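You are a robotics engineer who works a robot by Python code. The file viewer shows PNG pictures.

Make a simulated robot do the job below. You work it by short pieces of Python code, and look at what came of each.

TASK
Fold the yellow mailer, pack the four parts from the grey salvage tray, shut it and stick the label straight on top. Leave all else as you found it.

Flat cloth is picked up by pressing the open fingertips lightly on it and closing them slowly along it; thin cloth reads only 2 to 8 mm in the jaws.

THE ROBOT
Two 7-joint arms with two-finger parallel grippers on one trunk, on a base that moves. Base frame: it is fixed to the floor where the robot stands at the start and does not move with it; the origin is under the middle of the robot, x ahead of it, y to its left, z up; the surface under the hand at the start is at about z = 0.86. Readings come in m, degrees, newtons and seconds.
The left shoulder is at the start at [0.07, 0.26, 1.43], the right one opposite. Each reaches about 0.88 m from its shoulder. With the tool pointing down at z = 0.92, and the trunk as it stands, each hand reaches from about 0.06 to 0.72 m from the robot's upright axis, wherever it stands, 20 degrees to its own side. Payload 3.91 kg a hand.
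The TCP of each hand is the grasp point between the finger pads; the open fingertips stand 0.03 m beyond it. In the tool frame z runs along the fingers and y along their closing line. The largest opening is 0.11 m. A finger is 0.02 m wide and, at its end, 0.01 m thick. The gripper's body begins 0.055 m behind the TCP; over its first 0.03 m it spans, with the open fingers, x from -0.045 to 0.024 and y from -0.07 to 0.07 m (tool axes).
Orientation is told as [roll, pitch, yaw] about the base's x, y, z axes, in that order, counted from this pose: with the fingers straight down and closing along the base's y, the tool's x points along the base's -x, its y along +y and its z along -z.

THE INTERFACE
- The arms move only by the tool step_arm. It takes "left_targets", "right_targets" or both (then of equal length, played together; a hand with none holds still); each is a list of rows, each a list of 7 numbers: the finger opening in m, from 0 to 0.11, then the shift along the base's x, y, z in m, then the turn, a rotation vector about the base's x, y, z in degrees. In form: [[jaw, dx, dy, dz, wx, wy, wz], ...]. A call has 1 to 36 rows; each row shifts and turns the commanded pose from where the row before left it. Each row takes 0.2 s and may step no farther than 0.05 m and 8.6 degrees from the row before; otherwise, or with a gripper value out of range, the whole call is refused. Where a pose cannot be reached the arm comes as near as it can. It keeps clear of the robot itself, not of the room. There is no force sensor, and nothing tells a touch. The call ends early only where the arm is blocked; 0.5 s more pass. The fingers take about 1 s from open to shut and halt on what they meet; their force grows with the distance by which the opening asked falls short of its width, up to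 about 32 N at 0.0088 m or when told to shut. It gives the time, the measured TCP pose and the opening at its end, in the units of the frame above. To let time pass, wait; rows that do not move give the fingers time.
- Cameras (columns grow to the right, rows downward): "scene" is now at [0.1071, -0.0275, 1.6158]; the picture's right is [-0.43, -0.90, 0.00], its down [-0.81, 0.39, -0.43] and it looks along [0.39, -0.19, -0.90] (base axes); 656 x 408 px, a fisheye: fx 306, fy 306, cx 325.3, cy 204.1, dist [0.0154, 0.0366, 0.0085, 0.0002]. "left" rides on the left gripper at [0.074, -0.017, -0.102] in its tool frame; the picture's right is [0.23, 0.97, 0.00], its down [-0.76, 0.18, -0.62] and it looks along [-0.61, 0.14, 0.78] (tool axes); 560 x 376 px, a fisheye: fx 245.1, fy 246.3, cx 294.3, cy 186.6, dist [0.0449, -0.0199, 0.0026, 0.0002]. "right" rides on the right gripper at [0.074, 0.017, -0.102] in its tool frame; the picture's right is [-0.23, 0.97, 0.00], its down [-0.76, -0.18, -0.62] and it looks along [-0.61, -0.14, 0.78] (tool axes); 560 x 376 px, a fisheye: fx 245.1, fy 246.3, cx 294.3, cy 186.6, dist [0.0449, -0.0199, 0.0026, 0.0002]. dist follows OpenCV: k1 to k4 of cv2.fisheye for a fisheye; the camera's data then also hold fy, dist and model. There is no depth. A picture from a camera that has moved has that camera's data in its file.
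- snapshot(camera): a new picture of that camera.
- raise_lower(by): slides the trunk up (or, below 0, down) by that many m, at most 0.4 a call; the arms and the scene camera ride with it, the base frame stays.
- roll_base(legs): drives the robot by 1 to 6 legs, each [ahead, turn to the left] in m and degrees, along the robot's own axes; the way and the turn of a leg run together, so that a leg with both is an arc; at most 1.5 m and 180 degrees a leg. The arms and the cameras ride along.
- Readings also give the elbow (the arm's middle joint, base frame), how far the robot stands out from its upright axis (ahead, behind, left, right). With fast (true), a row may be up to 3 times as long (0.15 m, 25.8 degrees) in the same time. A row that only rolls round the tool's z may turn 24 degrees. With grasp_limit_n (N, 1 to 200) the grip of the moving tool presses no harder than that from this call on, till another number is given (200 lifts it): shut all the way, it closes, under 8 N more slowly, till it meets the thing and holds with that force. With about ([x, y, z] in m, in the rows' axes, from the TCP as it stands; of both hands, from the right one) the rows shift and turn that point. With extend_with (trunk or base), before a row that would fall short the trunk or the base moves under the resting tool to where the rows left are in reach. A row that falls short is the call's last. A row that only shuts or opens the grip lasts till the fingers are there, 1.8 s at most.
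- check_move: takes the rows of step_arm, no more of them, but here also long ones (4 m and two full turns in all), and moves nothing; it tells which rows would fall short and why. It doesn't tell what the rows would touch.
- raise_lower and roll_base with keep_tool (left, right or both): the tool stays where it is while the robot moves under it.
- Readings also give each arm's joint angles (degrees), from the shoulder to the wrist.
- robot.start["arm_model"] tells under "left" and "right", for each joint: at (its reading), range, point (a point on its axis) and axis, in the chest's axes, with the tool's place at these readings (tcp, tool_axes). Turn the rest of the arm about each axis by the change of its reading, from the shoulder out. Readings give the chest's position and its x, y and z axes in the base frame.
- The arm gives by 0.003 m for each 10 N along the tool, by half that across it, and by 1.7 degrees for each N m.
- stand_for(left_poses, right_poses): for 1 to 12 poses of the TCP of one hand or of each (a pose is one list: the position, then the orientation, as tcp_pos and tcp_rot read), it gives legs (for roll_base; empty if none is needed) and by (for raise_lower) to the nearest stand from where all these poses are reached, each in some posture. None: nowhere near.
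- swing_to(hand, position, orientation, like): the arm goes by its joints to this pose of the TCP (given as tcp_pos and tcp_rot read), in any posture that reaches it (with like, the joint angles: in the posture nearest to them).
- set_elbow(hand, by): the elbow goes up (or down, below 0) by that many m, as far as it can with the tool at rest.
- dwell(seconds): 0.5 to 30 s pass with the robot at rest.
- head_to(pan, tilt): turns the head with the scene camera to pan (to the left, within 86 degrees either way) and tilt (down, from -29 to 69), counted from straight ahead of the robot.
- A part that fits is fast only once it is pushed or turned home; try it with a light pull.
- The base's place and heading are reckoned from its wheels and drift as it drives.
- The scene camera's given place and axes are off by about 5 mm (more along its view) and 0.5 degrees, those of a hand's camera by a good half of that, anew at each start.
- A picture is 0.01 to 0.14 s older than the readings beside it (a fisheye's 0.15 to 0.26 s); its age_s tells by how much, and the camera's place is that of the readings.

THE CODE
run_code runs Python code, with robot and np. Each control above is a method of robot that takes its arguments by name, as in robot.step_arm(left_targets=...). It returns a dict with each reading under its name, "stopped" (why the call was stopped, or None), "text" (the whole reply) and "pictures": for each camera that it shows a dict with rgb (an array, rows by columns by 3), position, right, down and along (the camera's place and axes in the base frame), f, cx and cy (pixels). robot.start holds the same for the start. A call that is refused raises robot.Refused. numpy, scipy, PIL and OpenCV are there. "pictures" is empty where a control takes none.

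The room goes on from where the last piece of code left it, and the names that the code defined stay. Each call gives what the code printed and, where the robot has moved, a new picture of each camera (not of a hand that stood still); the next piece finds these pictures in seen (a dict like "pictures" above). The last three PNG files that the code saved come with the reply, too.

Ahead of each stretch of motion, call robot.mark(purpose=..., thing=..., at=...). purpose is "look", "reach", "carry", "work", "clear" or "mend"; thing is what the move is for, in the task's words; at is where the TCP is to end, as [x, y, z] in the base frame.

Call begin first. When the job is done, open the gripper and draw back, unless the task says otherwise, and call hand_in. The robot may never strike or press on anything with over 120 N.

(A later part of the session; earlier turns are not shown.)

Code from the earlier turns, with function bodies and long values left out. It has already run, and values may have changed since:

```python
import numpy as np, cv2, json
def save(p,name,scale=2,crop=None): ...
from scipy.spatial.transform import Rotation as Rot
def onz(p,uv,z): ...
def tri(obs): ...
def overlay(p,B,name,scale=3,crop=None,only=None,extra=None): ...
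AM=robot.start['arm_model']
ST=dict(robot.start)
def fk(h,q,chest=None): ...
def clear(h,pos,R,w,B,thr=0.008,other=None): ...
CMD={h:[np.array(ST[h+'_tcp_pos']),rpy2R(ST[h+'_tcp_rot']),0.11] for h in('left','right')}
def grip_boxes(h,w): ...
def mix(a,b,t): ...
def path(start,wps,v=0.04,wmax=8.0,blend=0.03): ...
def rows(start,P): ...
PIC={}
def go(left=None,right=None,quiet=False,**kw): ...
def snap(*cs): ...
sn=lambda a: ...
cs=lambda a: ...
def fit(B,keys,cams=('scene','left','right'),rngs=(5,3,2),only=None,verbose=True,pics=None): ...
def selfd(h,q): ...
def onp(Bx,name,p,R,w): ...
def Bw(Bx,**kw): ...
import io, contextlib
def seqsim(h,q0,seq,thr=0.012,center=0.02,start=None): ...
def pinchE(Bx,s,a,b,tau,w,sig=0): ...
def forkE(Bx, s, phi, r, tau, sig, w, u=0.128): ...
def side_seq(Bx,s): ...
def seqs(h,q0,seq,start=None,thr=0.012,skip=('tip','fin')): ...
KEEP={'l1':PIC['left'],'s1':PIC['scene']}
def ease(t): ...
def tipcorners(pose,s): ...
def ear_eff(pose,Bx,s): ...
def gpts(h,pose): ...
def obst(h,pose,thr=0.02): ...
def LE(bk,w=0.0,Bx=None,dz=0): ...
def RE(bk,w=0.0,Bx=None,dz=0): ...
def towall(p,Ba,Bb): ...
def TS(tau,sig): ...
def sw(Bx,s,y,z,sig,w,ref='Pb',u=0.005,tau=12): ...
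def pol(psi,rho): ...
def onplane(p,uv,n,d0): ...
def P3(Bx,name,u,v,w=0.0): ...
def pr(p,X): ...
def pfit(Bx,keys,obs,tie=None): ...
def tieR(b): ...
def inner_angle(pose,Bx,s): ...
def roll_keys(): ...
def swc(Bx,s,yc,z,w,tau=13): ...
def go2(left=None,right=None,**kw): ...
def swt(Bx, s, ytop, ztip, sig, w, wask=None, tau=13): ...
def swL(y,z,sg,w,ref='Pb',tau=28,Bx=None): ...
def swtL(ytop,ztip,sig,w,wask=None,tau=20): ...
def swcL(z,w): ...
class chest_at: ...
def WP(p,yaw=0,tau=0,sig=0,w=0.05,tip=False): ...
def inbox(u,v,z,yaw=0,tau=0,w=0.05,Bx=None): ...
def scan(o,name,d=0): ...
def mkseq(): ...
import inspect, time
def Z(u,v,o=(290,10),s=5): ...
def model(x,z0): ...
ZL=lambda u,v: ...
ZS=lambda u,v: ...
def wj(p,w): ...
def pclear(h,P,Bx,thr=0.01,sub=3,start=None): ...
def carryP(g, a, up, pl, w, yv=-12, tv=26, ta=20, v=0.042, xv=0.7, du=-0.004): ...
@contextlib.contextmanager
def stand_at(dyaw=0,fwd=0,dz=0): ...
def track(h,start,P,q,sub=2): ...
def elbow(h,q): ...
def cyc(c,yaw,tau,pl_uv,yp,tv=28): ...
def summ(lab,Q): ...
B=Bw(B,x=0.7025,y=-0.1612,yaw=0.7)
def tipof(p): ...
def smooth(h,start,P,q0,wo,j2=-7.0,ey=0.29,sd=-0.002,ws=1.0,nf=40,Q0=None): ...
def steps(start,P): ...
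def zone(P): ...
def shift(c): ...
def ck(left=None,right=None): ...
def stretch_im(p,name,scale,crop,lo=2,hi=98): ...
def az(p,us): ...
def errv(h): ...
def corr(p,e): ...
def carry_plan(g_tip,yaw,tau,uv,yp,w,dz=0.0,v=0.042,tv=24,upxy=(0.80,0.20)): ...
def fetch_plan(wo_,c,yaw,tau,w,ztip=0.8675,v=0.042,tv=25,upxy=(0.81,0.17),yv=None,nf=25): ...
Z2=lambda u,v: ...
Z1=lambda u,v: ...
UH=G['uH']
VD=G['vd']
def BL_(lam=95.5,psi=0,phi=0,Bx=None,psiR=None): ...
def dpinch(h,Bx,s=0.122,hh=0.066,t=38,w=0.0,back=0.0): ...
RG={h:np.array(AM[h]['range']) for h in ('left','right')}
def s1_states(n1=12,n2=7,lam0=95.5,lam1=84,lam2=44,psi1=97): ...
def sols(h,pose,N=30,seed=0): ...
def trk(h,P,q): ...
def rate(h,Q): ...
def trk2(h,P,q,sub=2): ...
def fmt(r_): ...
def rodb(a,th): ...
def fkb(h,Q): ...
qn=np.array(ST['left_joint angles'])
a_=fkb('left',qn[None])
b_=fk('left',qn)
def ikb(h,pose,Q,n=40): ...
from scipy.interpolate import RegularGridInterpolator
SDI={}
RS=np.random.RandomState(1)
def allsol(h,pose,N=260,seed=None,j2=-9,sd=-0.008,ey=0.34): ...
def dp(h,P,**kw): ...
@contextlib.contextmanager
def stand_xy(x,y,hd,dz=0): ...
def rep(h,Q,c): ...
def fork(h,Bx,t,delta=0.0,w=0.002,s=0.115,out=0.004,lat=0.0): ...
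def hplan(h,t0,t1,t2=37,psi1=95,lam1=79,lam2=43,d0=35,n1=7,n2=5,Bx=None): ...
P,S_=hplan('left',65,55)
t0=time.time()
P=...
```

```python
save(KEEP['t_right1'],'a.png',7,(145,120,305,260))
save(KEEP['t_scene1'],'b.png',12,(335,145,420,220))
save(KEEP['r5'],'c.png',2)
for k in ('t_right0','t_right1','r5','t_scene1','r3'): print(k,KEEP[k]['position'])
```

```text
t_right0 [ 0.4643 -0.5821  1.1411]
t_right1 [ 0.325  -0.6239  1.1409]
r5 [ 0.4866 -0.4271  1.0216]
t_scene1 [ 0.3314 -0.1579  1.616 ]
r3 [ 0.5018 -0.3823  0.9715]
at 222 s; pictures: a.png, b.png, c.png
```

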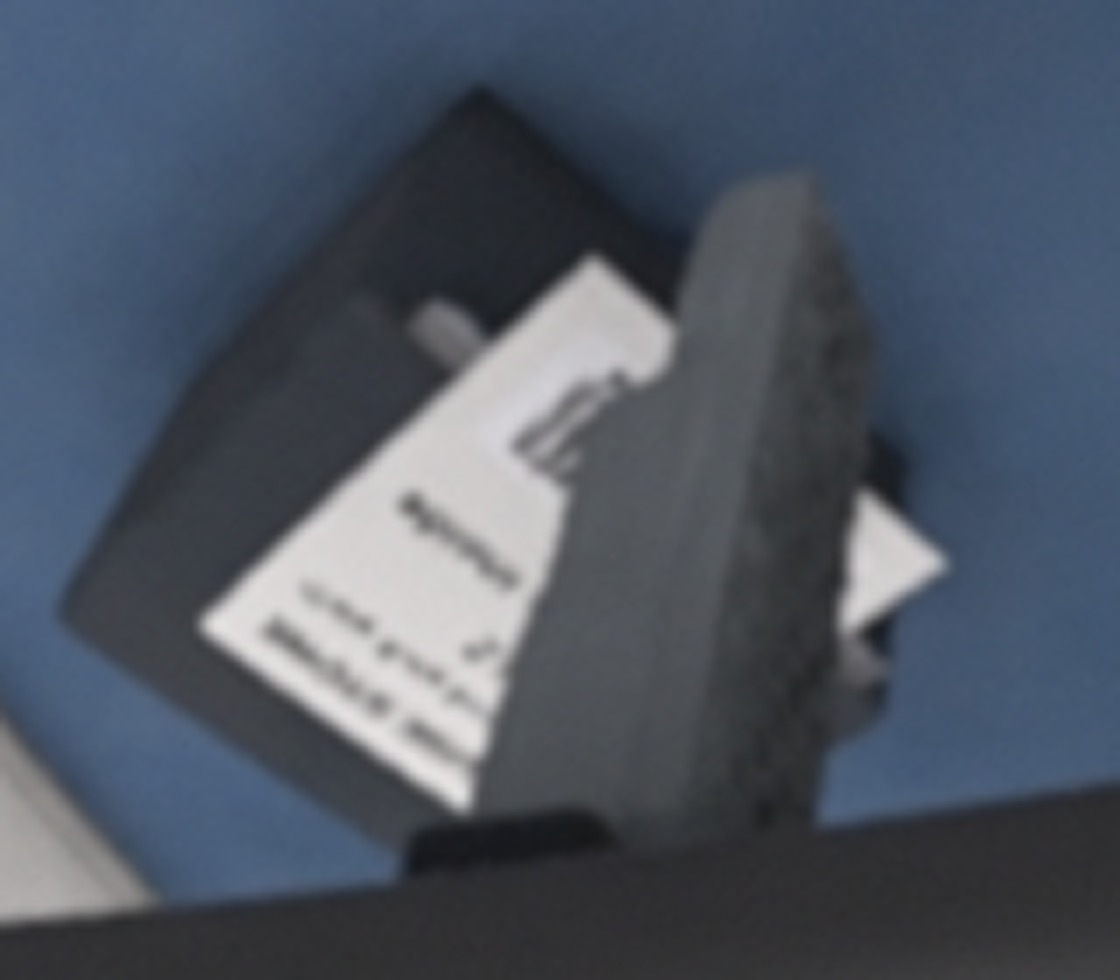

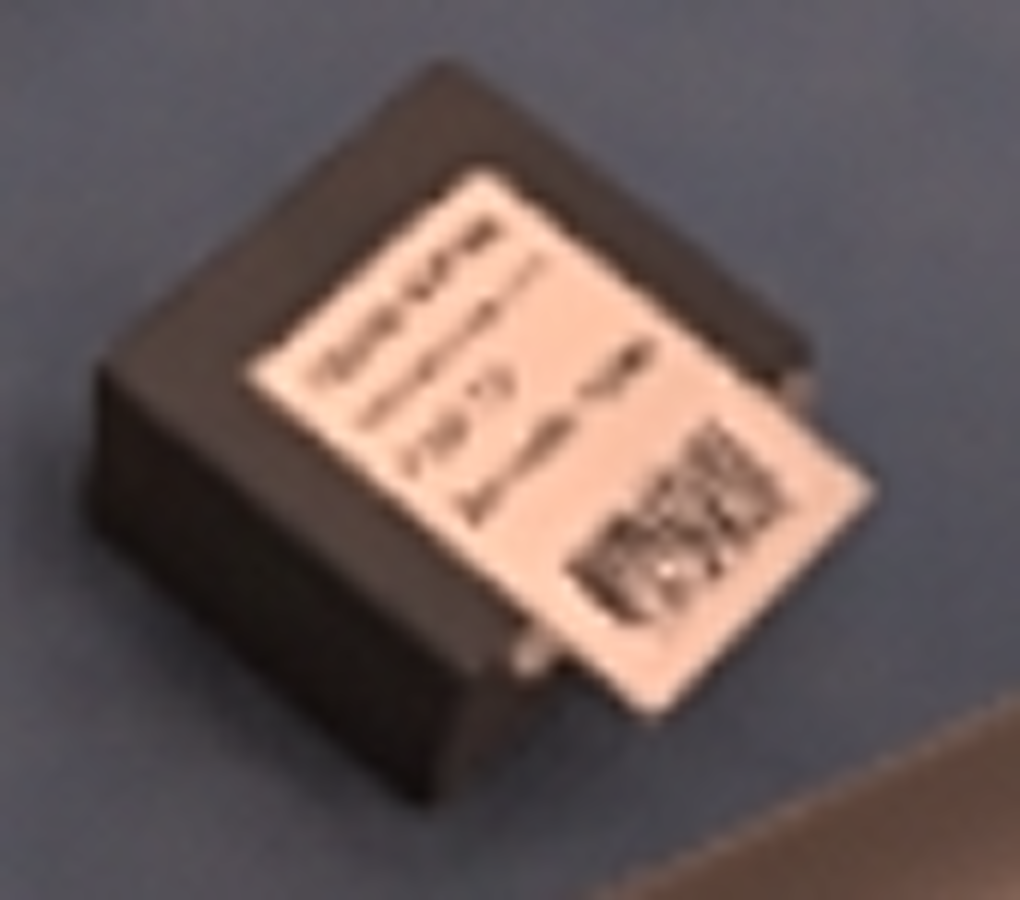

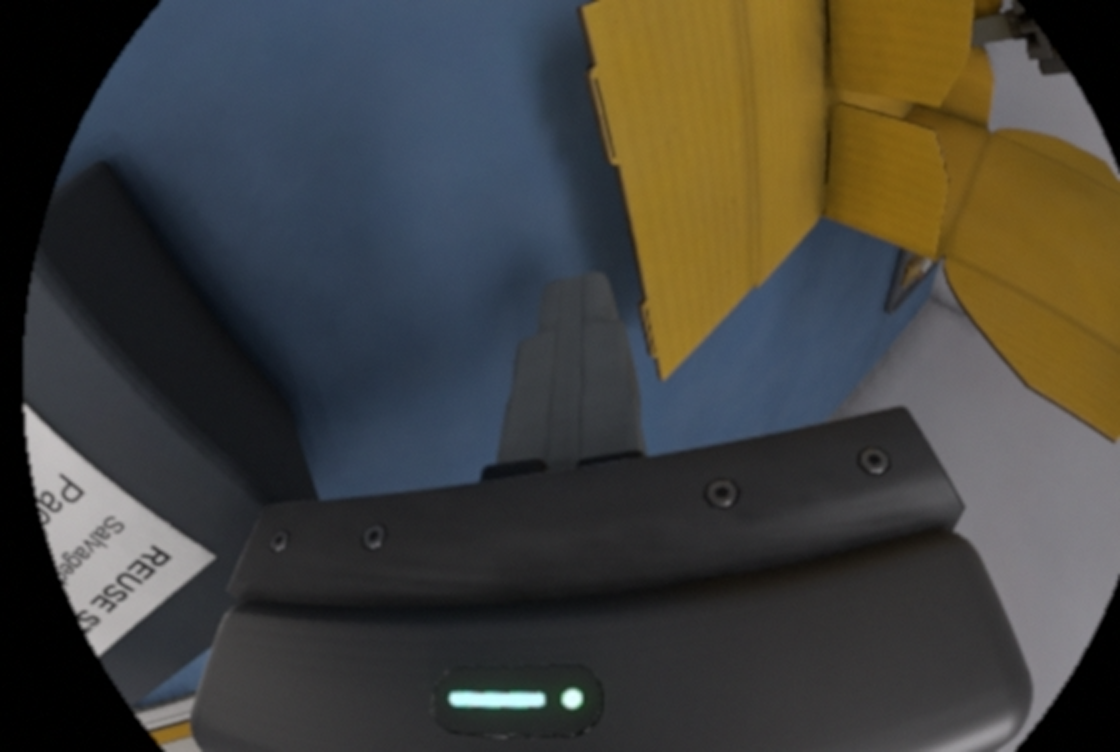

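```python
pr1,ps1,pr0=KEEP['t_right1'],KEEP['t_scene1'],KEEP['t_right0']
ZR=lambda u,v: Z(u,v,(145,120),7); ZS=lambda u,v: Z(u,v,(335,145),12); Z0=lambda u,v: Z(u,v,(0,0),3)
LB={}
for nm,a,b,c in [('far-right',(199,626),(483,166),(587,263)),('near-right',(593,254),(877,490),(953,84)),('near-left',(951,566),(651,719),(1048,329)),('far-left',(466,812),(243,375),(717,465)),('disp far-right top',(57,612),(447,57),(492,247)),('bar right',(425,312),(800,380),(838,90)),('bar left',(880,672),(523,668),None),('disp near-right bottom',(483,85),None,None)]:
    if b is None: print(nm,onz(pr1,ZR(*a),0.86)); continue
    X=tri([(pr1,ZR(*a)),(ps1,ZS(*b))]); LB[nm]=X[0]
    print(nm,X[0],np.round(X[1][0],1), onz(pr0,Z0(*c),X[0][2]) if c else '', tri([(pr0,Z0(*c)),(ps1,ZS(*b))])[0] if c else '')
print('disp left bottom',onz(ps1,ZS(85,515),0.86),onz(ps1,ZS(428,808),0.86))
for a,b in [('far-right','near-right'),('far-left','near-left'),('far-left','far-right'),('near-left','near-right')]:
    d=LB[a]-LB[b]; print(a,b,np.linalg.norm(d).round(4),np.degrees(np.arctan2(d[1],d[0])).round(1),np.degrees(np.arcsin(d[2]/np.linalg.norm(d))).round(1))
for k,v in grip_boxes('right',0.0).items(): print(k,np.round(v,4).tolist())
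```

```text
far-right [ 0.5648 -0.5658  0.9394] [-0.7  0.2] [ 0.5624 -0.5684  0.9394] [ 0.5656 -0.5684  0.9357]
near-right [ 0.4516 -0.568   0.9381] [ 0.1 -0.1] [ 0.4505 -0.569   0.9381] [ 0.451  -0.5687  0.937 ]
near-left [ 0.4513 -0.4912  0.9366] [ 0.1 -0. ] [ 0.4494 -0.4937  0.9366] [ 0.4504 -0.4925  0.9345]
far-left [ 0.5724 -0.4961  0.9278] [ 1.9 -0.8] [ 0.5667 -0.4877  0.9278] [ 0.5658 -0.4903  0.9339]
disp far-right top [ 0.592  -0.5852  0.9348] [-0.7  0.2] [ 0.5891 -0.5879  0.9348] [ 0.5933 -0.5884  0.93  ]
bar right [ 0.4808 -0.5777  0.936 ] [-0.4  0.2] [ 0.4782 -0.579   0.936 ] [ 0.4798 -0.5786  0.9356]
bar left [ 0.4775 -0.4805  0.9361] [-0.4  0.2]  
disp near-right bottom [ 0.4895 -0.5854  0.86  ]
disp left bottom [ 0.5931 -0.4726  0.86  ] [ 0.4862 -0.4749  0.86  ]
far-right near-right 0.1132 1.1 0.7
far-left near-left 0.1214 -2.3 -4.1
far-left far-right 0.071 83.8 -9.4
near-left near-right 0.0768 90.2 -1.1
tip+ [[-0.01, 0.01], [0.0, 0.0085], [-0.004, 0.03]]
fin+ [[-0.01, 0.01], [0.0, 0.013], [-0.055, -0.004]]
car+ [[-0.018, 0.018], [0.0, 0.016], [-0.08, -0.054]]
tip- [[-0.01, 0.01], [-0.0085, -0.0], [-0.004, 0.03]]
fin- [[-0.01, 0.01], [-0.013, -0.0], [-0.055, -0.004]]
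car- [[-0.018, 0.018], [-0.016, -0.0], [-0.08, -0.054]]
body [[-0.045, 0.024], [-0.06, 0.06], [-0.085, -0.055]]
body2 [[-0.045, 0.028], [-0.06, 0.06], [-0.115, -0.085]]
cam [[0.058, 0.1], [-0.001, 0.035], [-0.135, -0.09]]
wrist [[-0.04, 0.04], [-0.04, 0.04], [-0.23, -0.115]]
at 222 s; pictures: none, as the robot has not moved
```

```python
def Rzy(z,yh):
    z=np.array(z,float); z/=np.linalg.norm(z); y=np.array(yh,float); y=y-z*(y@z); y/=np.linalg.norm(y); return np.column_stack([np.cross(y,z),y,z])
def labelpose(tip,el=5,yaw=0,sg=1,w=0.03):
    R=Rzy([cs(el)*cs(yaw),cs(el)*sn(yaw),-sn(el)],[0,0,sg]); return [np.array(tip)-R[:,2]*0.03,R,w]
def lst(h,pose,n=5,**kw):
    Q=allsol(h,pose,**kw)
    if not len(Q): print('    none'); return
    Q=Q[np.argsort(Q[:,2])]
    for q in Q[np.linspace(0,len(Q)-1,min(n,len(Q))).astype(int)]: print('    ',q.round(),fk(h,q)[2][3].round(2),round(selfd(h,q),3))
for h in ('left','right'):
    P,_=hplan(h,65,55); Q,c=dp(h,P); rep(h,Q,c)
    if Q is not None: print(Q[::2].round())
for sg in (1,-1):
    p=labelpose([0.466,-0.53,0.936],sg=sg); print('pick',sg,'cam side',p[1][:,0].round(2)); lst('right',p,4)
    p=labelpose([0.66,-0.175,0.955],el=8,sg=sg); print('put'); lst('right',p,4)
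```

```text
left 10392 mg=12.0 j=4.0 j2=-9.0 sd=0.06 ey=[0.08, 0.34] ez=1.07 step=22.0 [ -6.  36.   3. 115. -48. -18.  48.] [-20.  -8. -28. 126.  51. -28. -30.] [-21.  -3. -40.  97.  61.  11.   3.]
[[ -6.  36.   3. 115. -48. -18.  48.]
 [ -9.  35.   4. 120. -47. -20.  48.]
 [-15.  32.  -2. 127. -34. -33.  44.]
 [-21.  14. -10. 132.  -0. -47.  10.]
 [-23.  -6. -20. 129.  36. -37. -26.]
 [-16.  -9. -36. 121.  66. -20. -29.]
 [-20.  -4. -40. 114.  63.  -8. -15.]
 [-21.  -3. -41. 103.  62.   4.  -3.]]
    right 6895 mg=19.0 j=2.0 j2=-4.0 sd=0.061 ey=[-0.56, -0.32] ez=1.05 step=19.0 [ 43.  20. -39.  70. -59.   1.  33.] [ -1.   3. -39. 112.  19. -44.  -6.] [-10.   4. -43.  94.  27.   1.   3.]
[[ 43.  20. -39.  70. -59.   1.  33.]
 [ 39.  22. -38.  79. -60.  -2.  36.]
 [ 30.  24. -35.  94. -52. -14.  42.]
 [ 17.  21. -34. 108. -34. -35.  38.]
 [  4.  11. -36. 113.   0. -46.  10.]
 [ -5.  -4. -41. 110.  33. -38. -16.]
 [ -8.   1. -42. 107.  29. -23.  -7.]
 [-10.   4. -43.  99.  27.  -7.  -0.]]
pick 1 cam side [-0.  1.  0.]
     [   7.   51. -103.   88.   82.    7.  142.] [ 0.16 -0.64  1.17] 0.097
     [-31.  41. -29.  96.  29.  26. 122.] [ 0.03 -0.55  1.16] 0.084
     [-29.   3.  34.  94. -52.  21.  87.] [ 0.06 -0.35  1.09] 0.097
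     [151. 137. 145.  96.  35.  25. 124.] [ 0.04 -0.56  1.17] 0.085
put
     [  19.    3. -109.   80.   82.  -24.  112.] [ 0.34 -0.39  1.07] 0.101
     [  1.   4. -77.  86.  57.  -6.  98.] [ 0.24 -0.37  1.05] 0.105
     [-12.  -2. -53.  89.  34.   4.  84.] [ 0.18 -0.31  1.06] 0.104
     [-19.  -9. -38.  90.  18.   7.  75.] [ 0.16 -0.26  1.07] 0.105
pick -1 cam side [ 0. -1. -0.]
     [   7.   51. -103.   88.   82.    7.  -38.] [ 0.16 -0.64  1.17] 0.105
     [-20.  49. -54.  94.  51.  21. -49.] [ 0.07 -0.59  1.17] 0.103
     [-36.  20.   8.  97. -16.  28. -78.] [ 0.01 -0.43  1.13] 0.098
     [151. 137. 145.  96.  35.  25. -56.] [ 0.04 -0.56  1.17] 0.1
put
     [  20.    3. -109.   80.   82.  -24.  -68.] [ 0.34 -0.39  1.07] 0.088
     [ 12.   5. -95.  82.  72. -15. -74.] [ 0.3  -0.39  1.06] 0.096
     [ -6.   1. -64.  88.  46.  -0. -89.] [ 0.21 -0.34  1.05] 0.104
     [ -19.   -9.  -38.   90.   18.    7. -105.] [ 0.16 -0.26  1.07] 0.102
at 222 s; pictures: none, as the robot has not moved
```

```python
def fork(h,Bx,t,delta=0.0,w=0.0015,s=0.103,hh=0.058,back=0.0,piv=0.022):
    sg=1 if h=='left' else -1
    z=-np.array([cs(t),sg*sn(t),0]); x=np.array([-sn(t),sg*cs(t),0]); R=np.column_stack([x,np.cross(z,x),z])
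    R=Rot.from_euler('x',sg*delta,degrees=True).as_matrix()@R
    X=np.array([UH+s,sg*(VD+hh),0])
    return onp(Bx,'dustL' if sg>0 else 'dustR',X-R[:,2]*(piv+back),R,w)
def hplan(h,t0=66,t1=60,t2=37,psi1=95,lam0=95.5,lam1=86,lam2=43,d0=33,n1=8,n2=6,Bx=None):
    P=[];S_=[]
    for i in range(3):
        psi=d0*i/3; S_.append((lam0,psi)); P.append(fork(h,BL_(lam0,psi,Bx=Bx),t0,d0-psi,(0.05,0.033,0.016)[i]))
    for i in range(n1+1):
        f=i/n1; lam=lam0+(lam1-lam0)*f**1.5; psi=d0+(psi1-d0)*f; S_.append((lam,psi)); P.append(fork(h,BL_(lam,psi,Bx=Bx),t0+(t1-t0)*f))
    for i in range(1,n2+1):
        f=i/n2; lam=lam1+(lam2-lam1)*f; S_.append((lam,psi1)); P.append(fork(h,BL_(lam,psi1,Bx=Bx),t1+(t2-t1)*f))
    return P,S_
HP={h:hplan(h)[0] for h in ('left','right')}; HS=hplan('left')[1]
PRE={h:fork(h,BL_(95.5,0),66,33,0.05,back=0.04) for h in HP}
for h in HP:
    print(h,'pre',tipof(PRE[h]).round(3),PRE[h][1][:,2].round(2)); lst(h,PRE[h],5,ey=0.36)
    o='right' if h=='left' else 'left'
    for i,(p,s) in enumerate(zip(HP[h],HS)):
        c=[x for x in clear(h,*p,BL_(*s),0.012,other=(o,*HP[o][i])) if not (x[0][:3] in('tip','fin') and x[1][:4]=='dust')]
        if c: print(i,s,c)
```

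```text
left pre [0.779 0.036 1.056] [ 0.47 -0.76 -0.45]
     [-12.  35.  14. 119. -55. -12.  48.] [0.43 0.35 1.13] 0.096
     [-10.  29.  21. 118. -65. -14.  47.] [0.43 0.32 1.1 ] 0.095
     [ -6.  21.  29. 117. -77. -16.  45.] [0.43 0.27 1.08] 0.093
     [ -4.  18.  32. 117. -82. -17.  44.] [0.44 0.26 1.08] 0.092
     [ -4.  18.  32. 117. -82. -17.  44.] [0.44 0.26 1.08] 0.092
right pre [ 0.784 -0.357  1.056] [ 0.45  0.77 -0.45]
     [  86.   26. -145.   81.   30.   19.   90.] [ 0.51 -0.62  1.38] 0.097
     [ 63.  36. -89.  82. -21.  21.  59.] [ 0.43 -0.65  1.28] 0.103
     [ 48.  32. -56.  78. -48.  13.  43.] [ 0.42 -0.62  1.22] 0.107
     [ 40.  23. -32.  73. -67.   2.  31.] [ 0.42 -0.57  1.18] 0.102
     [ 37.  14. -11.  68. -82. -12.  22.] [ 0.43 -0.53  1.15] 0.093
at 222 s; pictures: none, as the robot has not moved
```

```python
D0=43
def hplan(h,t0=66,t1=60,t2=37,psi1=95,lam0=95.5,lam1=86,lam2=43,d0=D0,n0=4,n1=7,n2=6,Bx=None):
    P=[];S_=[]
    for i in range(n0):
        psi=d0*i/n0; S_.append((lam0,psi)); P.append(fork(h,BL_(lam0,psi,Bx=Bx),t0,d0-psi,(0.056,0.036,0.02,0.008)[i]))
    for i in range(n1+1):
        f=i/n1; lam=lam0+(lam1-lam0)*f**1.5; psi=d0+(psi1-d0)*f; S_.append((lam,psi)); P.append(fork(h,BL_(lam,psi,Bx=Bx),t0+(t1-t0)*f))
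    for i in range(1,n2+1):
        f=i/n2; lam=lam1+(lam2-lam1)*f; S_.append((lam,psi1)); P.append(fork(h,BL_(lam,psi1,Bx=Bx),t1+(t2-t1)*f))
    return P,S_
HP={h:hplan(h)[0] for h in ('left','right')}; HS=hplan('left')[1]
PRE={h:fork(h,BL_(95.5,0),66,D0,0.056,back=0.045) for h in HP}
for h in HP:
    print(h,'pre',tipof(PRE[h]).round(3),PRE[h][1][:,2].round(2),clear(h,*PRE[h],B,0.02),clear(h,*HP[h][0],B,0.02)); lst(h,PRE[h],5,ey=0.36)
    Q,c=dp(h,[PRE[h]]+HP[h],ey=0.32); rep(h,Q,c); globals()['QH_'+h]=Q
print(QH_left.round())
```

```text
left pre [0.772 0.037 1.058] [ 0.59 -0.66 -0.46] [] [('tip-', 'dustL', 12.8)]
     [-17.  35.  10. 126. -43. -23.  51.] [0.41 0.36 1.13] 0.089
     [-15.  26.  19. 126. -56. -24.  49.] [0.4  0.31 1.1 ] 0.088
     [-10.  15.  31. 125. -73. -26.  48.] [0.4  0.25 1.07] 0.087
     [ -6.  10.  37. 125. -82. -27.  47.] [0.41 0.21 1.06] 0.086
     [ -6.  10.  37. 125. -82. -27.  47.] [0.41 0.21 1.06] 0.086
    left 9875 mg=12.0 j=4.0 j2=-9.0 sd=0.056 ey=[0.08, 0.32] ez=1.06 step=21.0 [-15.  27.  18. 126. -55. -24.  49.] [-17.  -9. -30. 127.  57. -31. -34.] [-19.  -1. -44.  97.  65.   9.   4.]
right pre [ 0.777 -0.357  1.058] [ 0.57  0.68 -0.46] [] [('tip+', 'dustR', 12.8)]
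     [  88.   28. -145.   91.   28.    4.   89.] [ 0.5  -0.63  1.39] 0.104
     [ 54.  39. -77.  92. -24.   5.  60.] [ 0.4  -0.65  1.25] 0.104
     [ 39.  33. -47.  90. -46.  -2.  48.] [ 0.38 -0.61  1.19] 0.101
     [ 31.  22. -22.  86. -65. -11.  37.] [ 0.38 -0.55  1.14] 0.095
     [ 28.   9.  -0.  82. -82. -24.  29.] [ 0.4  -0.49  1.12] 0.084
    right 6872 mg=20.0 j=2.0 j2=-3.0 sd=0.056 ey=[-0.59, -0.33] ez=1.05 step=21.0 [ 35.  29. -37.  88. -53.  -5.  44.] [  2.   4. -43. 113.  25. -48.  -6.] [ -8.   7. -49.  94.  33.  -0.   6.]
[[-15.  27.  18. 126. -55. -24.  49.]
 [-10.  24.  13. 119. -52. -27.  43.]
 [-11.  25.  12. 121. -50. -27.  44.]
 [-13.  25.  10. 123. -48. -28.  44.]
 [-14.  26.   8. 124. -45. -28.  44.]
 [-15.  28.   5. 126. -41. -30.  44.]
 [-17.  26.  -2. 129. -27. -39.  39.]
 [-19.  21.  -8. 132. -11. -47.  26.]
 [-21.   9. -11. 132.   7. -50.   4.]
 [-22.  -2. -15. 132.  24. -47. -17.]
 [-20.  -7. -21. 130.  42. -40. -29.]
 [-17.  -9. -30. 127.  57. -31. -34.]
 [-13.  -8. -38. 122.  71. -24. -33.]
 [-15.  -6. -40. 120.  70. -19. -26.]
 [-17.  -4. -42. 117.  68. -13. -20.]
 [-18.  -2. -43. 113.  67.  -8. -13.]
 [-19.  -1. -44. 108.  66.  -2.  -8.]
 [-20.  -1. -44. 103.  65.   4.  -2.]
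 [-19.  -1. -44.  97.  65.   9.   4.]]
at 222 s; pictures: none, as the robot has not moved
```

```python
def jpath(h,start,q0,qe,end,vias,n,head=None):
    # joint-linear orientation, tip on a blended polyline
    pts=[tipof(start)]+[np.array(v) for v in vias]+[tipof(end)]
    P=path([pts[0],np.eye(3),0],[[p,np.eye(3),0] for p in pts[1:]],v=0.002,blend=0.04); T_=np.array([pts[0]]+[p[0] for p in P])
    sl=np.r_[0,np.cumsum(np.linalg.norm(np.diff(T_,axis=0),axis=1))]
    return lambda f: np.array([np.interp(f*sl[-1],sl,T_[:,k]) for k in range(3)])
qL=np.array(ST['left_joint angles']); qR=np.array(ST['right_joint angles'])
stL=wj(CMD['left'],0.036); stR=wj(CMD['right'],0.03)
tL=tipof(stL)
cur=jpath('left',stL,qL,None,PRE['left'],[tL+[0,0,0.045],tL+[0.004,0.005,0.105],[0.70,-0.01,1.02],[0.735,0.065,1.06]],0)
N=15
fs=np.interp(np.arange(1,N+1),[0,1,N-1,N],[0,0.045,0.965,1])
PL=[]
for i,f in enumerate(fs):
    g=np.clip((i+1-2.0)/(N-2.0),0,1); R=mix(stL,PRE['left'],g)[1]; PL.append([cur(f)-R[:,2]*0.03,R,0.036 if i<6 else 0.056])
wo=[1,0.6,0.25]+[0.04]*(N-6)+[0.1,0.3,1]
Q0=np.array([qL+(QH_left[0]-qL)*(i+1)/N for i in range(N)])
PL,QL=smooth('left',stL,PL,qL,wo,ey=0.31,nf=30,Q0=Q0)
print(steps(stL,PL))
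for p,q in zip(PL,QL): print(tipof(p).round(3),p[1][:,2].round(2),q.round(),fk('left',q)[2][3].round(2))
Qs=track('left',stL,PL+HP['left'],qL)
for q in Qs[::2]: print('sim',q.round(),fk('left',q)[2][3].round(2))
print(pclear('left',PL,B,0.012,sub=2))
print(ck(left=PL+HP['left']))
```

```text
(np.float64(0.0247), np.float64(8.71))
[ 0.663 -0.113  0.882] [ 0.   -0.1  -0.99] [   2.   -0.  -26.  103.   26. -102.  -70.] [0.43 0.1  1.05]
[ 0.663 -0.113  0.906] [ 0.01 -0.12 -0.99] [   2.   -0.  -25.  107.   21. -105.  -65.] [0.43 0.1  1.05]
[ 0.664 -0.112  0.93 ] [ 0.07 -0.16 -0.98] [  -0.   -1.  -23.  114.   14. -105.  -58.] [0.41 0.1  1.05]
[ 0.666 -0.108  0.953] [ 0.18 -0.22 -0.96] [  -4.   -1.  -20.  120.    7. -101.  -51.] [0.39 0.11 1.05]
[ 0.671 -0.096  0.973] [ 0.3  -0.26 -0.92] [ -8.   0. -17. 126.  -1. -96. -41.] [0.37 0.13 1.05]
[ 0.677 -0.078  0.987] [ 0.41 -0.28 -0.87] [-11.   2. -14. 131.  -9. -89. -31.] [0.35 0.15 1.05]
[ 0.684 -0.057  0.997] [ 0.51 -0.3  -0.81] [-15.   5. -10. 134. -17. -82. -19.] [0.34 0.18 1.06]
[ 0.691 -0.037  1.007] [ 0.58 -0.34 -0.74] [-18.   8.  -5. 136. -25. -73.  -8.] [0.33 0.2  1.06]
[ 0.699 -0.016  1.017] [ 0.63 -0.38 -0.68] [-20.  12.   0. 137. -33. -64.   4.] [0.33 0.23 1.07]
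[0.707 0.004 1.027] [ 0.65 -0.43 -0.62] [-22.  16.   6. 137. -40. -55.  15.] [0.33 0.26 1.08]
[0.716 0.023 1.038] [ 0.66 -0.48 -0.58] [-22.  19.  12. 137. -47. -47.  25.] [0.34 0.28 1.09]
[0.726 0.043 1.048] [ 0.65 -0.53 -0.55] [-22.  22.  18. 136. -52. -39.  34.] [0.35 0.3  1.1 ]
[0.743 0.055 1.058] [ 0.63 -0.57 -0.52] [-20.  24.  21. 133. -57. -32.  41.] [0.36 0.31 1.1 ]
[0.763 0.044 1.059] [ 0.6  -0.63 -0.49] [-16.  24.  22. 129. -60. -27.  47.] [0.39 0.3  1.1 ]
[0.772 0.037 1.058] [ 0.59 -0.66 -0.46] [-13.  23.  22. 126. -61. -25.  49.] [0.4  0.29 1.09]
sim [   3.    1.  -28.  103.   30. -102.  -71.] [0.43 0.1  1.05]
sim [   2.    3.  -30.  113.   28. -105.  -64.] [0.44 0.12 1.05]
sim [ -2.  12. -35. 126.  27. -96. -47.] [0.43 0.18 1.06]
sim [ -3.  30. -41. 134.  12. -82. -10.] [0.46 0.28 1.09]
sim [-20.  19.  -8. 137. -20. -64.   1.] [0.34 0.27 1.08]
sim [-24.  35.  -5. 137. -21. -47.  22.] [0.37 0.36 1.13]
sim [-25.  46.  -0. 133. -23. -32.  41.] [0.4  0.41 1.18]
sim [-18.  47.  -3. 126. -26. -23.  52.] [0.43 0.41 1.18]
sim [-12.  42.  -8. 122. -26. -25.  49.] [0.45 0.37 1.15]
sim [-14.  41.  -8. 125. -25. -27.  47.] [0.43 0.37 1.14]
sim [-17.  33.  -9. 129. -18. -39.  40.] [0.4  0.34 1.11]
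sim [-21.   6.  -8. 132.   2. -50.   4.] [0.3  0.2  1.07]
sim [-22. -11. -17. 130.  35. -39. -30.] [0.26 0.08 1.08]
sim [-16. -13. -32. 122.  64. -23. -34.] [0.29 0.06 1.07]
sim [-19.  -6. -38. 117.  63. -12. -20.] [0.28 0.1  1.07]
sim [-21.  -3. -40. 109.  62.  -1.  -9.] [0.27 0.12 1.07]
sim [-21.  -3. -40.  97.  61.  11.   2.] [0.27 0.13 1.07]
[]
(True, 'every row is in reach')
at 222 s; pictures: scene
```

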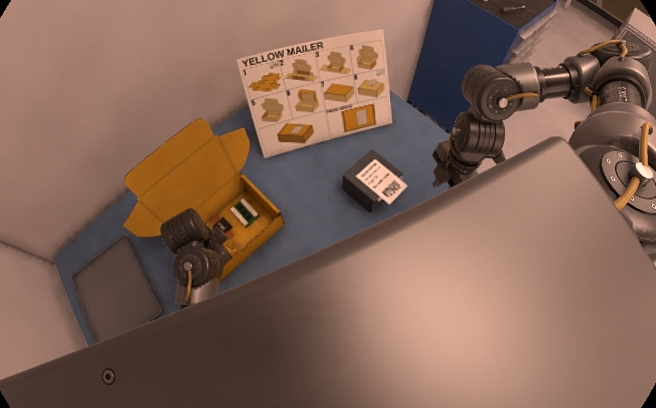

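```python
lift1=[stL[0]+np.array([0,0,0.04]),stL[1],0.036]
R2=Rot.from_rotvec([0,-12,0],degrees=True).as_matrix()@Rot.from_rotvec([-4,0,0],degrees=True).as_matrix()@stL[1]
lift2=[np.array([0.672,-0.098,0.985])-R2[:,2]*0.03,R2,0.036]
PLift=[wj(mix(stL,lift1,0.35),0.036)]+path(wj(mix(stL,lift1,0.35),0.036),[lift1,lift2],v=0.03,blend=0.02)
q1=track('left',stL,PLift,qL)[-1]; print(len(PLift),q1.round(),pclear('left',PLift,B,0.012,sub=2))
Qa=allsol('left',PRE['left']); qe=Qa[np.abs(Qa[:,4]+62).argmin()]; print(qe.round(),fk('left',qe)[2][3].round(3))
for f in np.linspace(0,1,11):
    q=q1+(qe-q1)*f; p,R,J,_=fk('left',q); print((p+R[:,2]*0.03).round(3),J[3].round(2),round(selfd('left',q),3),clear('left',p,R,0.036,B,0.025))
Qs=track('left',PRE['left'],HP['left'],qe)
for q in Qs[::2]: print('sim',q.round(),fk('left',q)[2][3].round(2))
# right
PRr=path(stR,[[np.array([0.60,-0.46,1.075]),mix(stR,PRE['right'],0.6)[1],0.056],PRE['right']],v=0.04,blend=0.05)
for i,p in enumerate(PRr): p[2]=0.03 if i<3 else 0.056
Qr=track('right',stR,PRr+HP['right'],qR); print(len(PRr))
for q in Qr[::2]: print('simR',q.round(),fk('right',q)[2][3].round(2),fk('right',q)[0].round(2))
print(pclear('right',PRr,B,0.02,sub=1),[obst('right',p,0.04) for p in PRr])
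print(ck(right=PRr+HP['right']))
```

```text
5 [   4.   10.  -34.  125.   22. -108.  -56.] []
[-13.  22.  23. 126. -62. -25.  49.] [0.396 0.289 1.087]
[ 0.672 -0.098  0.985] [0.46 0.16 1.06] -0.005 []
[ 0.714 -0.081  0.99 ] [0.45 0.17 1.06] -0.005 []
[ 0.749 -0.064  0.999] [0.45 0.18 1.06] 0.002 [('tip+', 'lid', 18.7), ('tip+', 'dustL', 21.1)]
[ 0.778 -0.047  1.01 ] [0.44 0.2  1.06] 0.012 [('tip+', 'lid', -1.3), ('fin+', 'lid', 15.2), ('body', 'tuck', 18.5), ('tip+', 'dustL', -4.2), ('fin+', 'dustL', 11.5)]
[ 0.8   -0.033  1.022] [0.44 0.21 1.06] 0.024 [('tip+', 'lid', 20.3), ('fin+', 'lid', 23.4), ('tip-', 'lid', 3.6), ('tip+', 'dustL', -3.4), ('fin+', 'dustL', -2.7), ('tip-', 'dustL', 4.4)]
[ 0.814 -0.02   1.033] [0.43 0.22 1.06] 0.035 [('tip-', 'lid', 4.6), ('fin-', 'lid', 24.5), ('tip+', 'dustL', 3.5), ('fin+', 'dustL', -3.6), ('tip-', 'dustL', -3.9), ('fin-', 'dustL', 15.9)]
[ 0.82  -0.008  1.043] [0.42 0.24 1.07] 0.046 [('tip-', 'lid', 16.9), ('tip+', 'dustL', 8.1), ('fin+', 'dustL', 6.1), ('tip-', 'dustL', -3.8), ('fin-', 'dustL', 11.0)]
[0.818 0.003 1.05 ] [0.42 0.25 1.07] 0.058 [('tip+', 'dustL', 15.4), ('fin+', 'dustL', 15.8), ('tip-', 'dustL', -3.7), ('fin-', 'dustL', 13.0)]
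[0.81  0.013 1.055] [0.41 0.26 1.08] 0.069 [('tip+', 'dustL', 19.6), ('tip-', 'dustL', -1.7), ('fin-', 'dustL', 22.7)]
[0.794 0.024 1.057] [0.4  0.28 1.08] 0.079 [('tip+', 'dustL', 18.3), ('tip-', 'dustL', 12.0)]
[0.772 0.037 1.058] [0.4  0.29 1.09] 0.088 []
sim [ -8.  19.  18. 119. -59. -28.  42.] [0.42 0.26 1.08]
sim [-11.  18.  18. 122. -58. -29.  42.] [0.4  0.26 1.07]
sim [-13.  16.  18. 126. -58. -31.  42.] [0.38 0.25 1.07]
sim [-17.  -2.  17. 132. -44. -47.  25.] [0.31 0.15 1.06]
sim [-23. -19.   4. 132.  -0. -47. -17.] [0.25 0.05 1.09]
sim [-21. -16. -22. 127.  46. -31. -35.] [0.26 0.05 1.08]
sim [-18.  -9. -36. 120.  63. -18. -27.] [0.28 0.08 1.07]
sim [-20.  -5. -40. 113.  62.  -6. -14.] [0.28 0.11 1.07]
sim [-21.  -3. -40. 103.  61.   5.  -3.] [0.27 0.13 1.07]
11
simR [  77.   71. -108.  135.  -65.  -22.   67.] [ 0.25 -0.74  1.39] [ 0.41 -0.55  1.05]
simR [  76.   67. -103.  129.  -56.  -14.   66.] [ 0.28 -0.74  1.38] [ 0.48 -0.52  1.06]
simR [ 74.  63. -99. 122. -45.  -9.  66.] [ 0.3  -0.73  1.37] [ 0.55 -0.48  1.07]
simR [ 70.  57. -96. 114. -35.  -4.  66.] [ 0.34 -0.72  1.35] [ 0.62 -0.45  1.07]
simR [ 65.  49. -93. 104. -24.   0.  65.] [ 0.37 -0.7   1.32] [ 0.69 -0.41  1.07]
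simR [ 61.  40. -89.  92. -15.   6.  65.] [ 0.41 -0.66  1.28] [ 0.76 -0.38  1.07]
simR [ 59.  35. -90.  88. -14.   4.  64.] [ 0.43 -0.64  1.26] [ 0.78 -0.35  1.05]
simR [ 58.  37. -90.  93. -13.   1.  64.] [ 0.42 -0.64  1.26] [ 0.75 -0.34  1.05]
simR [ 55.  37. -90. 102.  -9. -13.  65.] [ 0.41 -0.64  1.25] [ 0.74 -0.32  1.06]
simR [ 49.  35. -89. 110.   2. -37.  62.] [ 0.4  -0.63  1.21] [ 0.72 -0.31  1.05]
simR [ 39.  28. -90. 113.  30. -54.  41.] [ 0.39 -0.58  1.16] [ 0.71 -0.29  1.05]
simR [ 28.  13. -88. 108.  72. -55.   4.] [ 0.38 -0.47  1.1 ] [ 0.7  -0.27  1.05]
simR [ 17.  14. -80. 106.  64. -38.   6.] [ 0.31 -0.46  1.07] [ 0.68 -0.27  1.03]
simR [ 11.  15. -79. 100.  60. -24.  12.] [ 0.28 -0.46  1.07] [ 0.66 -0.27  1.  ]
simR [  9.  15. -79.  91.  60. -10.  20.] [ 0.26 -0.45  1.06] [ 0.65 -0.27  0.97]
[] [[], [], [], [], [], [], [], [], [], [], []]
(True, 'every row is in reach')
at 222 s; pictures: scene
```

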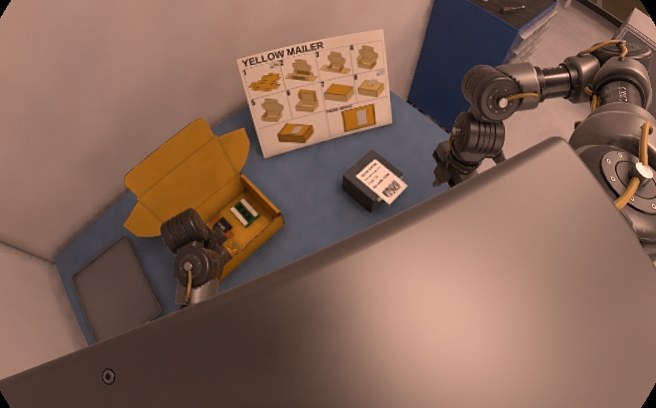

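```python
def swing_check(h,q1,qe,w,Bx,thr=0.03,n=13):
    out=[]
    for f in np.linspace(0,1,n):
        q=q1+(qe-q1)*f; p,R,J,_=fk(h,q); c=clear(h,p,R,w,Bx,thr); out.append((min([x[2] for x in c]+[99]),(p+R[:,2]*0.03).round(3),round(J[3][1],2)))
    return out
PRE2=fork('left',BL_(95.5,0),66,D0,0.056,back=0.06)
Qa=allsol('left',PRE2); qe=Qa[np.abs(Qa[:,4]+58).argmin()]; print(qe.round(),fk('left',qe)[2][3].round(3),tipof(PRE2))
for tipm,ry,rx,rz in [([0.67,0.02,1.0],-25,0,10),([0.68,0.03,1.01],-35,0,25),([0.69,0.03,1.02],-45,0,35),([0.69,0.03,1.02],-45,-5,20)]:
    Rm_=Rot.from_rotvec([rx,ry,0],degrees=True).as_matrix()@Rot.from_rotvec([0,0,rz],degrees=True).as_matrix()@stL[1]
    mid=[np.array(tipm)-Rm_[:,2]*0.03,Rm_,0.036]
    Rl_=mix(stL,mid,0.25)[1]; l2=[np.array([0.667,-0.103,0.972])-Rl_[:,2]*0.03,Rl_,0.036]
    f0=wj(mix(stL,lift1,0.35),0.036)
    PLift=[f0]+path(f0,[lift1,l2,mid],v=0.035,blend=0.025)
    Qt=track('left',stL,PLift,qL); q1=Qt[-1]
    sc=swing_check('left',q1,qe,0.056,B)
    print(tipm,ry,rx,rz,len(PLift),q1.round(),'elb',max(fk('left',q)[2][3][1] for q in Qt).round(2),'sd',round(min(selfd('left',q) for q in Qt),3),'clr',min(s[0] for s in sc),'xmax',max(s[1][0] for s in sc),pclear('left',PLift,B,0.012,sub=1))
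```

```text
[-16.  26.  22. 128. -58. -23.  51.] [0.389 0.316 1.101] [0.7636 0.0465 1.0653]
[0.67, 0.02, 1.0] -25 0 10 8 [ -6.  33. -35. 139.  14. -96. -30.] elb 0.31 sd -0.012 clr 7.4 xmax 0.789 []
[0.68, 0.03, 1.01] -35 0 25 8 [  6.  46. -47. 140. -27. -92.  40.] elb 0.35 sd -0.014 clr 4.3 xmax 0.766 []
[0.69, 0.03, 1.02] -45 0 35 9 [  21.   46.  -65.  140.  -54. -103.   86.] elb 0.33 sd -0.013 clr 10.8 xmax 0.764 []
[0.69, 0.03, 1.02] -45 -5 20 9 [ 20.  47. -59. 141. -70. -96.  85.] elb 0.33 sd -0.009 clr 17.0 xmax 0.764 []
at 222 s; pictures: none, as the robot has not moved
```

```python
def after_leg(d,turn):
    x,y,hd=ST['robot x, y, heading']; m=hd+turn/2; k=1 if turn==0 else sn(turn/2)/np.radians(turn/2)
    return x+d*k*cs(m),y+d*k*sn(m),hd+turn
f0=wj(mix(stL,lift1,0.35),0.036)
Rl_=Rot.from_rotvec([-2,-14,0],degrees=True).as_matrix()@stL[1]; l2=[np.array([0.668,-0.105,0.985])-Rl_[:,2]*0.03,Rl_,0.036]
PLift=[f0]+path(f0,[lift1,l2],v=0.033,blend=0.025)
q1=track('left',stL,PLift,qL)[-1]; print(q1.round(),selfd('left',q1))
for leg in [(-0.09,0),(-0.09,8),(-0.12,6)]:
    S3=after_leg(*leg); print(leg,np.round(S3,3))
    with stand_xy(*S3):
        Qa=allsol('left',PRE['left'],ey=0.36); Qa=Qa[Qa[:,5]>-60]
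        for j5 in (-50,-65):
            qe=Qa[np.abs(Qa[:,4]-j5).argmin()]; sc=swing_check('left',q1,qe,0.056,B,thr=0.04)
            print('  L',qe.round(),fk('left',qe)[2][3].round(2),'clr',[s[0] for s in sc],'zmin',min(s[1][2] for s in sc))
            Qs=track('left',PRE['left'],HP['left'],qe); print('     ',fmt(rate('left',Qs)),Qs[11].round(),Qs[-1].round())
        p,R,_,_=fk('right',qR); sR=[p,R,0.03]
        PRr=path(sR,[[np.array([0.60,-0.46,1.075]),mix(sR,PRE['right'],0.6)[1],0.056],PRE['right']],v=0.04,blend=0.05)
        Qr=track('right',sR,PRr+HP['right'],qR); print('  R',p.round(2),fmt(rate('right',Qr)),Qr[len(PRr)].round(),Qr[len(PRr)+11].round(),Qr[-1].round())
```

```text
[   7.   13.  -41.  125.   20. -108.  -47.] -0.012533328876599813
(-0.09, 0) [  0.16   -0.071 -18.7  ]
  L [ -0.  31.   6. 113. -50. -25.  49.] [0.4  0.33 1.11] clr [99, 99, 36.9, 39.7, 99, 30.4, 14.5, 2.4, -4.2, 2.7, 12.3, 21.1, 31.8] zmin 0.985
      mg=11.0 j=2.0 j2=-12.0 sd=0.055 ey=[0.06, 0.3] ez=1.05 step=25.0 [ -1. -12. -29. 110.  66. -29. -30.] [ -8.  -4. -39.  89.  61.   3.   5.]
  L [  2.  20.  19. 111. -65. -29.  44.] [0.4  0.27 1.08] clr [99, 99, 99, 99, 99, 21.3, 4.9, -3.4, -4.0, 6.8, 14.9, 21.3, 31.8] zmin 0.985
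      mg=11.0 j=2.0 j2=-12.0 sd=0.055 ey=[0.06, 0.25] ez=1.05 step=28.0 [ -1. -12. -29. 110.  65. -29. -30.] [ -8.  -4. -39.  89.  61.   3.   5.]
  R [ 0.29 -0.54  1.04] mg=10.0 j=4.0 j2=13.0 sd=0.058 ey=[-0.71, -0.45] ez=1.1 step=19.0 [ 63.  23. -87.  60. -19.  20.  62.] [ 45.  17. -94.  96.  42. -60.  45.] [ 28.  13. -97.  77.  64. -23.  40.]
(-0.09, 8) [  0.158  -0.077 -10.7  ]
  L [ 11.  29.  -6. 106. -50. -25.  47.] [0.4  0.33 1.11] clr [99, 99, 99, 99, 99, 34.8, 19.6, 12.2, 10.9, 15.7, 20.9, 25.9, 31.8] zmin 0.985
      mg=12.0 j=2.0 j2=-11.0 sd=0.054 ey=[0.07, 0.3] ez=1.05 step=25.0 [  3. -11. -37. 103.  66. -32. -26.] [ -4.  -4. -47.  84.  61.   1.   6.]
  L [ 11.  18.   9. 105. -64. -30.  41.] [0.39 0.27 1.08] clr [99, 99, 99, 99, 99, 27.5, 11.5, 5.8, 11.7, 18.7, 23.6, 27.3, 31.8] zmin 0.985
      mg=11.0 j=2.0 j2=-12.0 sd=0.055 ey=[0.07, 0.24] ez=1.05 step=28.0 [  3. -12. -37. 104.  65. -32. -26.] [ -4.  -4. -47.  84.  61.   1.   6.]
  R [ 0.35 -0.52  1.04] mg=11.0 j=4.0 j2=18.0 sd=0.051 ey=[-0.71, -0.45] ez=1.08 step=23.0 [ 61.  36. -88.  72. -14.  15.  66.] [ 43.  22. -96. 101.  58. -63.  36.] [ 18.  18. -82.  84.  63. -18.  31.]
(-0.12, 6) [  0.13   -0.068 -12.7  ]
  L [ 13.  29.  -5. 102. -50. -25.  46.] [0.4  0.33 1.11] clr [99, 99, 99, 99, 99, 99, 31.6, 17.6, 11.7, 11.9, 17.8, 24.5, 31.8] zmin 0.985
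      mg=13.0 j=2.0 j2=-10.0 sd=0.054 ey=[0.08, 0.3] ez=1.05 step=25.0 [  7. -10. -36. 100.  66. -34. -23.] [ -0.  -4. -45.  81.  61.  -0.   8.]
  L [ 13.  15.  13. 100. -67. -32.  38.] [0.39 0.25 1.08] clr [99, 99, 99, 99, 99, 99, 21.1, 8.9, 8.0, 15.5, 21.9, 26.8, 31.8] zmin 0.985
      mg=12.0 j=2.0 j2=-11.0 sd=0.055 ey=[0.07, 0.23] ez=1.05 step=27.0 [  7. -11. -35. 100.  66. -33. -24.] [ -0.  -4. -45.  81.  61.  -0.   8.]
  R [ 0.31 -0.52  1.04] mg=11.0 j=4.0 j2=16.0 sd=0.061 ey=[-0.71, -0.45] ez=1.1 step=18.0 [ 63.  28. -87.  59. -17.  22.  63.] [ 46.  22. -92.  96.  41. -61.  49.] [ 29.  16. -94.  77.  66. -24.  42.]
at 222 s; pictures: none, as the robot has not moved
```

```python
Qs=track('left',stL,PL,qL)
Qa=allsol('left',PRE['left']); qe=Qa[np.abs(Qa[:,4]+58).argmin()]; print(qe.round(),fk('left',qe)[2][3].round(3))
for i in (7,8,9,10):
    sc=swing_check('left',Qs[i],qe,0.056,B,thr=0.05)
    print(i,Qs[i].round(),fk('left',Qs[i])[2][3].round(2),[s[0] for s in sc],max(s[1][0] for s in sc))
print([ (fk('left',q)[2][3][1]).round(2) for q in Qs],[round(selfd('left',q),3) for q in Qs])
print(np.round([np.linalg.norm(r_[4:]) for r_ in np.array(rows(stL,PL))],1))
```

```text
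[-14.  25.  20. 126. -58. -24.  49.] [0.397 0.305 1.095]
7 [-18.  10.  -7. 136. -22. -73.  -9.] [0.33 0.21 1.07] [49.1, 99, 47.0, 36.8, 27.8, 19.8, 13.0, 7.5, 8.1, 11.1, 17.2, 24.3, 31.8] 0.772
8 [-20.  19.  -8. 137. -20. -64.   1.] [0.34 0.27 1.08] [99, 99, 44.7, 35.7, 27.5, 20.3, 14.2, 11.9, 12.4, 14.7, 19.5, 25.3, 31.8] 0.772
9 [-22.  27.  -7. 137. -20. -56.  11.] [0.36 0.32 1.1 ] [99, 49.7, 41.2, 33.6, 27.1, 22.0, 19.0, 17.8, 17.6, 19.4, 22.8, 27.1, 31.8] 0.772
10 [-24.  35.  -5. 137. -21. -47.  22.] [0.37 0.36 1.13] [99, 47.6, 41.3, 35.9, 31.6, 28.5, 26.1, 24.5, 24.4, 25.4, 27.1, 29.3, 31.8] 0.772
[np.float64(0.1), np.float64(0.11), np.float64(0.12), np.float64(0.14), np.float64(0.18), np.float64(0.23), np.float64(0.28), np.float64(0.21), np.float64(0.27), np.float64(0.32), np.float64(0.36), np.float64(0.39), np.float64(0.41), np.float64(0.41), np.float64(0.41)] [np.float64(0.008), np.float64(0.003), np.float64(0.003), np.float64(0.002), np.float64(0.001), np.float64(0.005), np.float64(0.014), np.float64(0.026), np.float64(0.038), np.float64(0.05), np.float64(0.061), np.float64(0.071), np.float64(0.08), np.float64(0.087), np.float64(0.09)]
[0.  0.8 5.4 8.  8.7 8.5 7.8 7.  6.2 5.5 5.  4.9 5.7 6.7 4.9]
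at 222 s; pictures: none, as the robot has not moved
```

```python
def resample(start,P,n):
    A=[start]+P; out=[]
    for f in np.linspace(0,len(P),n+1)[1:]:
        i=min(int(f),len(P)-1); out.append(mix(A[i],A[i+1],f-i))
    return out
PL9=PL[:3]+resample(PL[2],PL[3:9],7)
for i,p in enumerate(PL9): PL9[i]=wj(p,0.036 if i<6 else 0.056)
PRr=path(stR,[[np.array([0.60,-0.46,1.075]),mix(stR,PRE['right'],0.6)[1],0.056],PRE['right']],v=0.046,blend=0.05)
PRr=resample(stR,PRr,10)
PRr=[wj(p,0.03 if i<3 else 0.056) for i,p in enumerate(PRr)]
print(len(PL9),steps(stL,PL9),steps(stR,PRr))
ok,t=ck(left=PL9,right=PRr); print(ok,t)
if ok and steps(stR,PRr)[0]<0.0499 and steps(stR,PRr)[1]<8.6 and steps(stL,PL9)[1]<8.6:
    robot.mark(purpose='clear',thing='the gold resistor',at=[float(x) for x in PL9[3][0]])
    go(left=[stL],quiet=True); print(ST['left_gripper_width'])
    robot.mark(purpose='reach',thing="the mailer's two dust flaps",at=[float(x) for x in PRE['left'][0]])
    go(left=PL9,right=PRr,grasp_limit_n=200)
```

```text
10 (np.float64(0.0239), np.float64(7.35)) (np.float64(0.0432), np.float64(6.69))
True every row is in reach
NOTE ["left joints allow a turn about the tool's z of: [130.0, -270.0]"]
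0.036
NOTE ["left joints allow a turn about the tool's z of: [180.0, -180.0]", "right joints allow a turn about the tool's z of: [120.0, -260.0]"]
left [ 0.6793 -0.0038  1.0373] [28.2, -39.8, -71.1] w 0.0563 err mm [-0.5  1.  -0.2] deg [ 0.  -0.1  0.1] q [-19.5, 21.7, -11.0, 136.8, -15.6, -64.2, 0.5] elb [0.3537, 0.2849, 1.0826]
right [ 0.7586 -0.376   1.0734] [8.7, -62.0, 39.8] w 0.0564 err mm [-1.4  1.4  1.2] deg [ 0.1  0.  -0.1] q [61.4, 40.0, -90.3, 92.6, -14.4, 5.6, 65.7] elb [0.4132, -0.6626, 1.2782]
t 226.5 chest [0.2433, -0.0965, 1.4293]
at 226 s; pictures: scene, right, left
```

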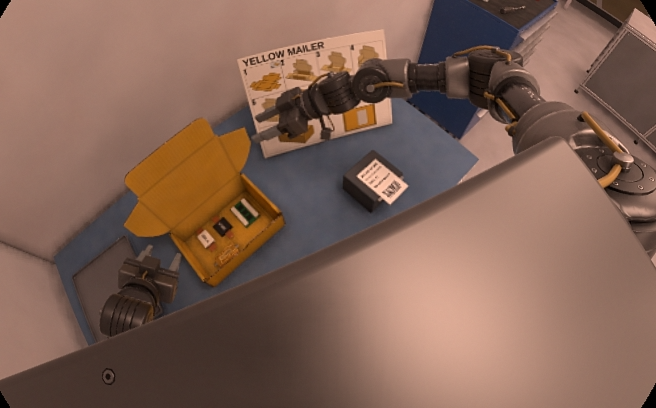

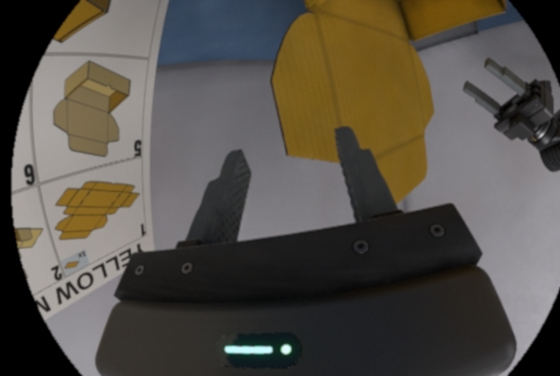

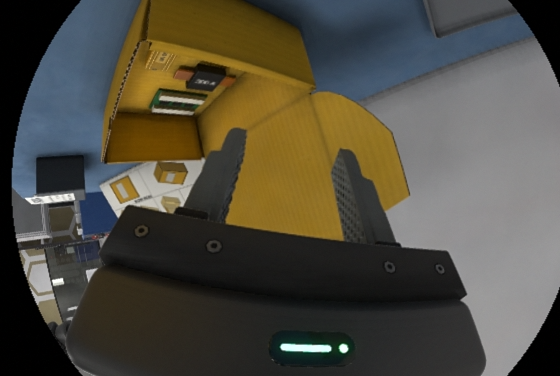

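```python
snap()
for c in ('scene','left','right'): KEEP['pk_'+c]=PIC[c]
Bq=Bw(B,dustL=0.0,dustR=0.0,tuck=0.0)
Bq=fit(Bq,['x','y','yaw','lid','front'],rngs=(5,3,2))
Bq2=fit(Bq,['x','y','yaw','lid','back','front','dustL','dustR','tuck'],rngs=(3,2))
overlay(PIC['left'],Bq2,'a.png',2.5,(60,0,460,260))
overlay(PIC['right'],Bq2,'b.png',3,(240,0,540,240))
overlay(PIC['scene'],Bq2,'c.png',5,(110,105,300,300))
```

```text
{'scene': 149, 'left': 48, 'right': 80} med 0.58 {'x': 0.7026, 'y': -0.1611, 'yaw': 0.4078, 'lid': -3.2276, 'front': 83.1579}
{'scene': 160, 'left': 45, 'right': 83} med 0.5 {'x': 0.7001, 'y': -0.1612, 'yaw': 0.5791, 'lid': 5.7841, 'back': 79.9107, 'front': 85.1494, 'dustL': 2.9504, 'dustR': 3.5259, 'tuck': -0.2694}
at 226 s; pictures: a.png, b.png, c.png
```

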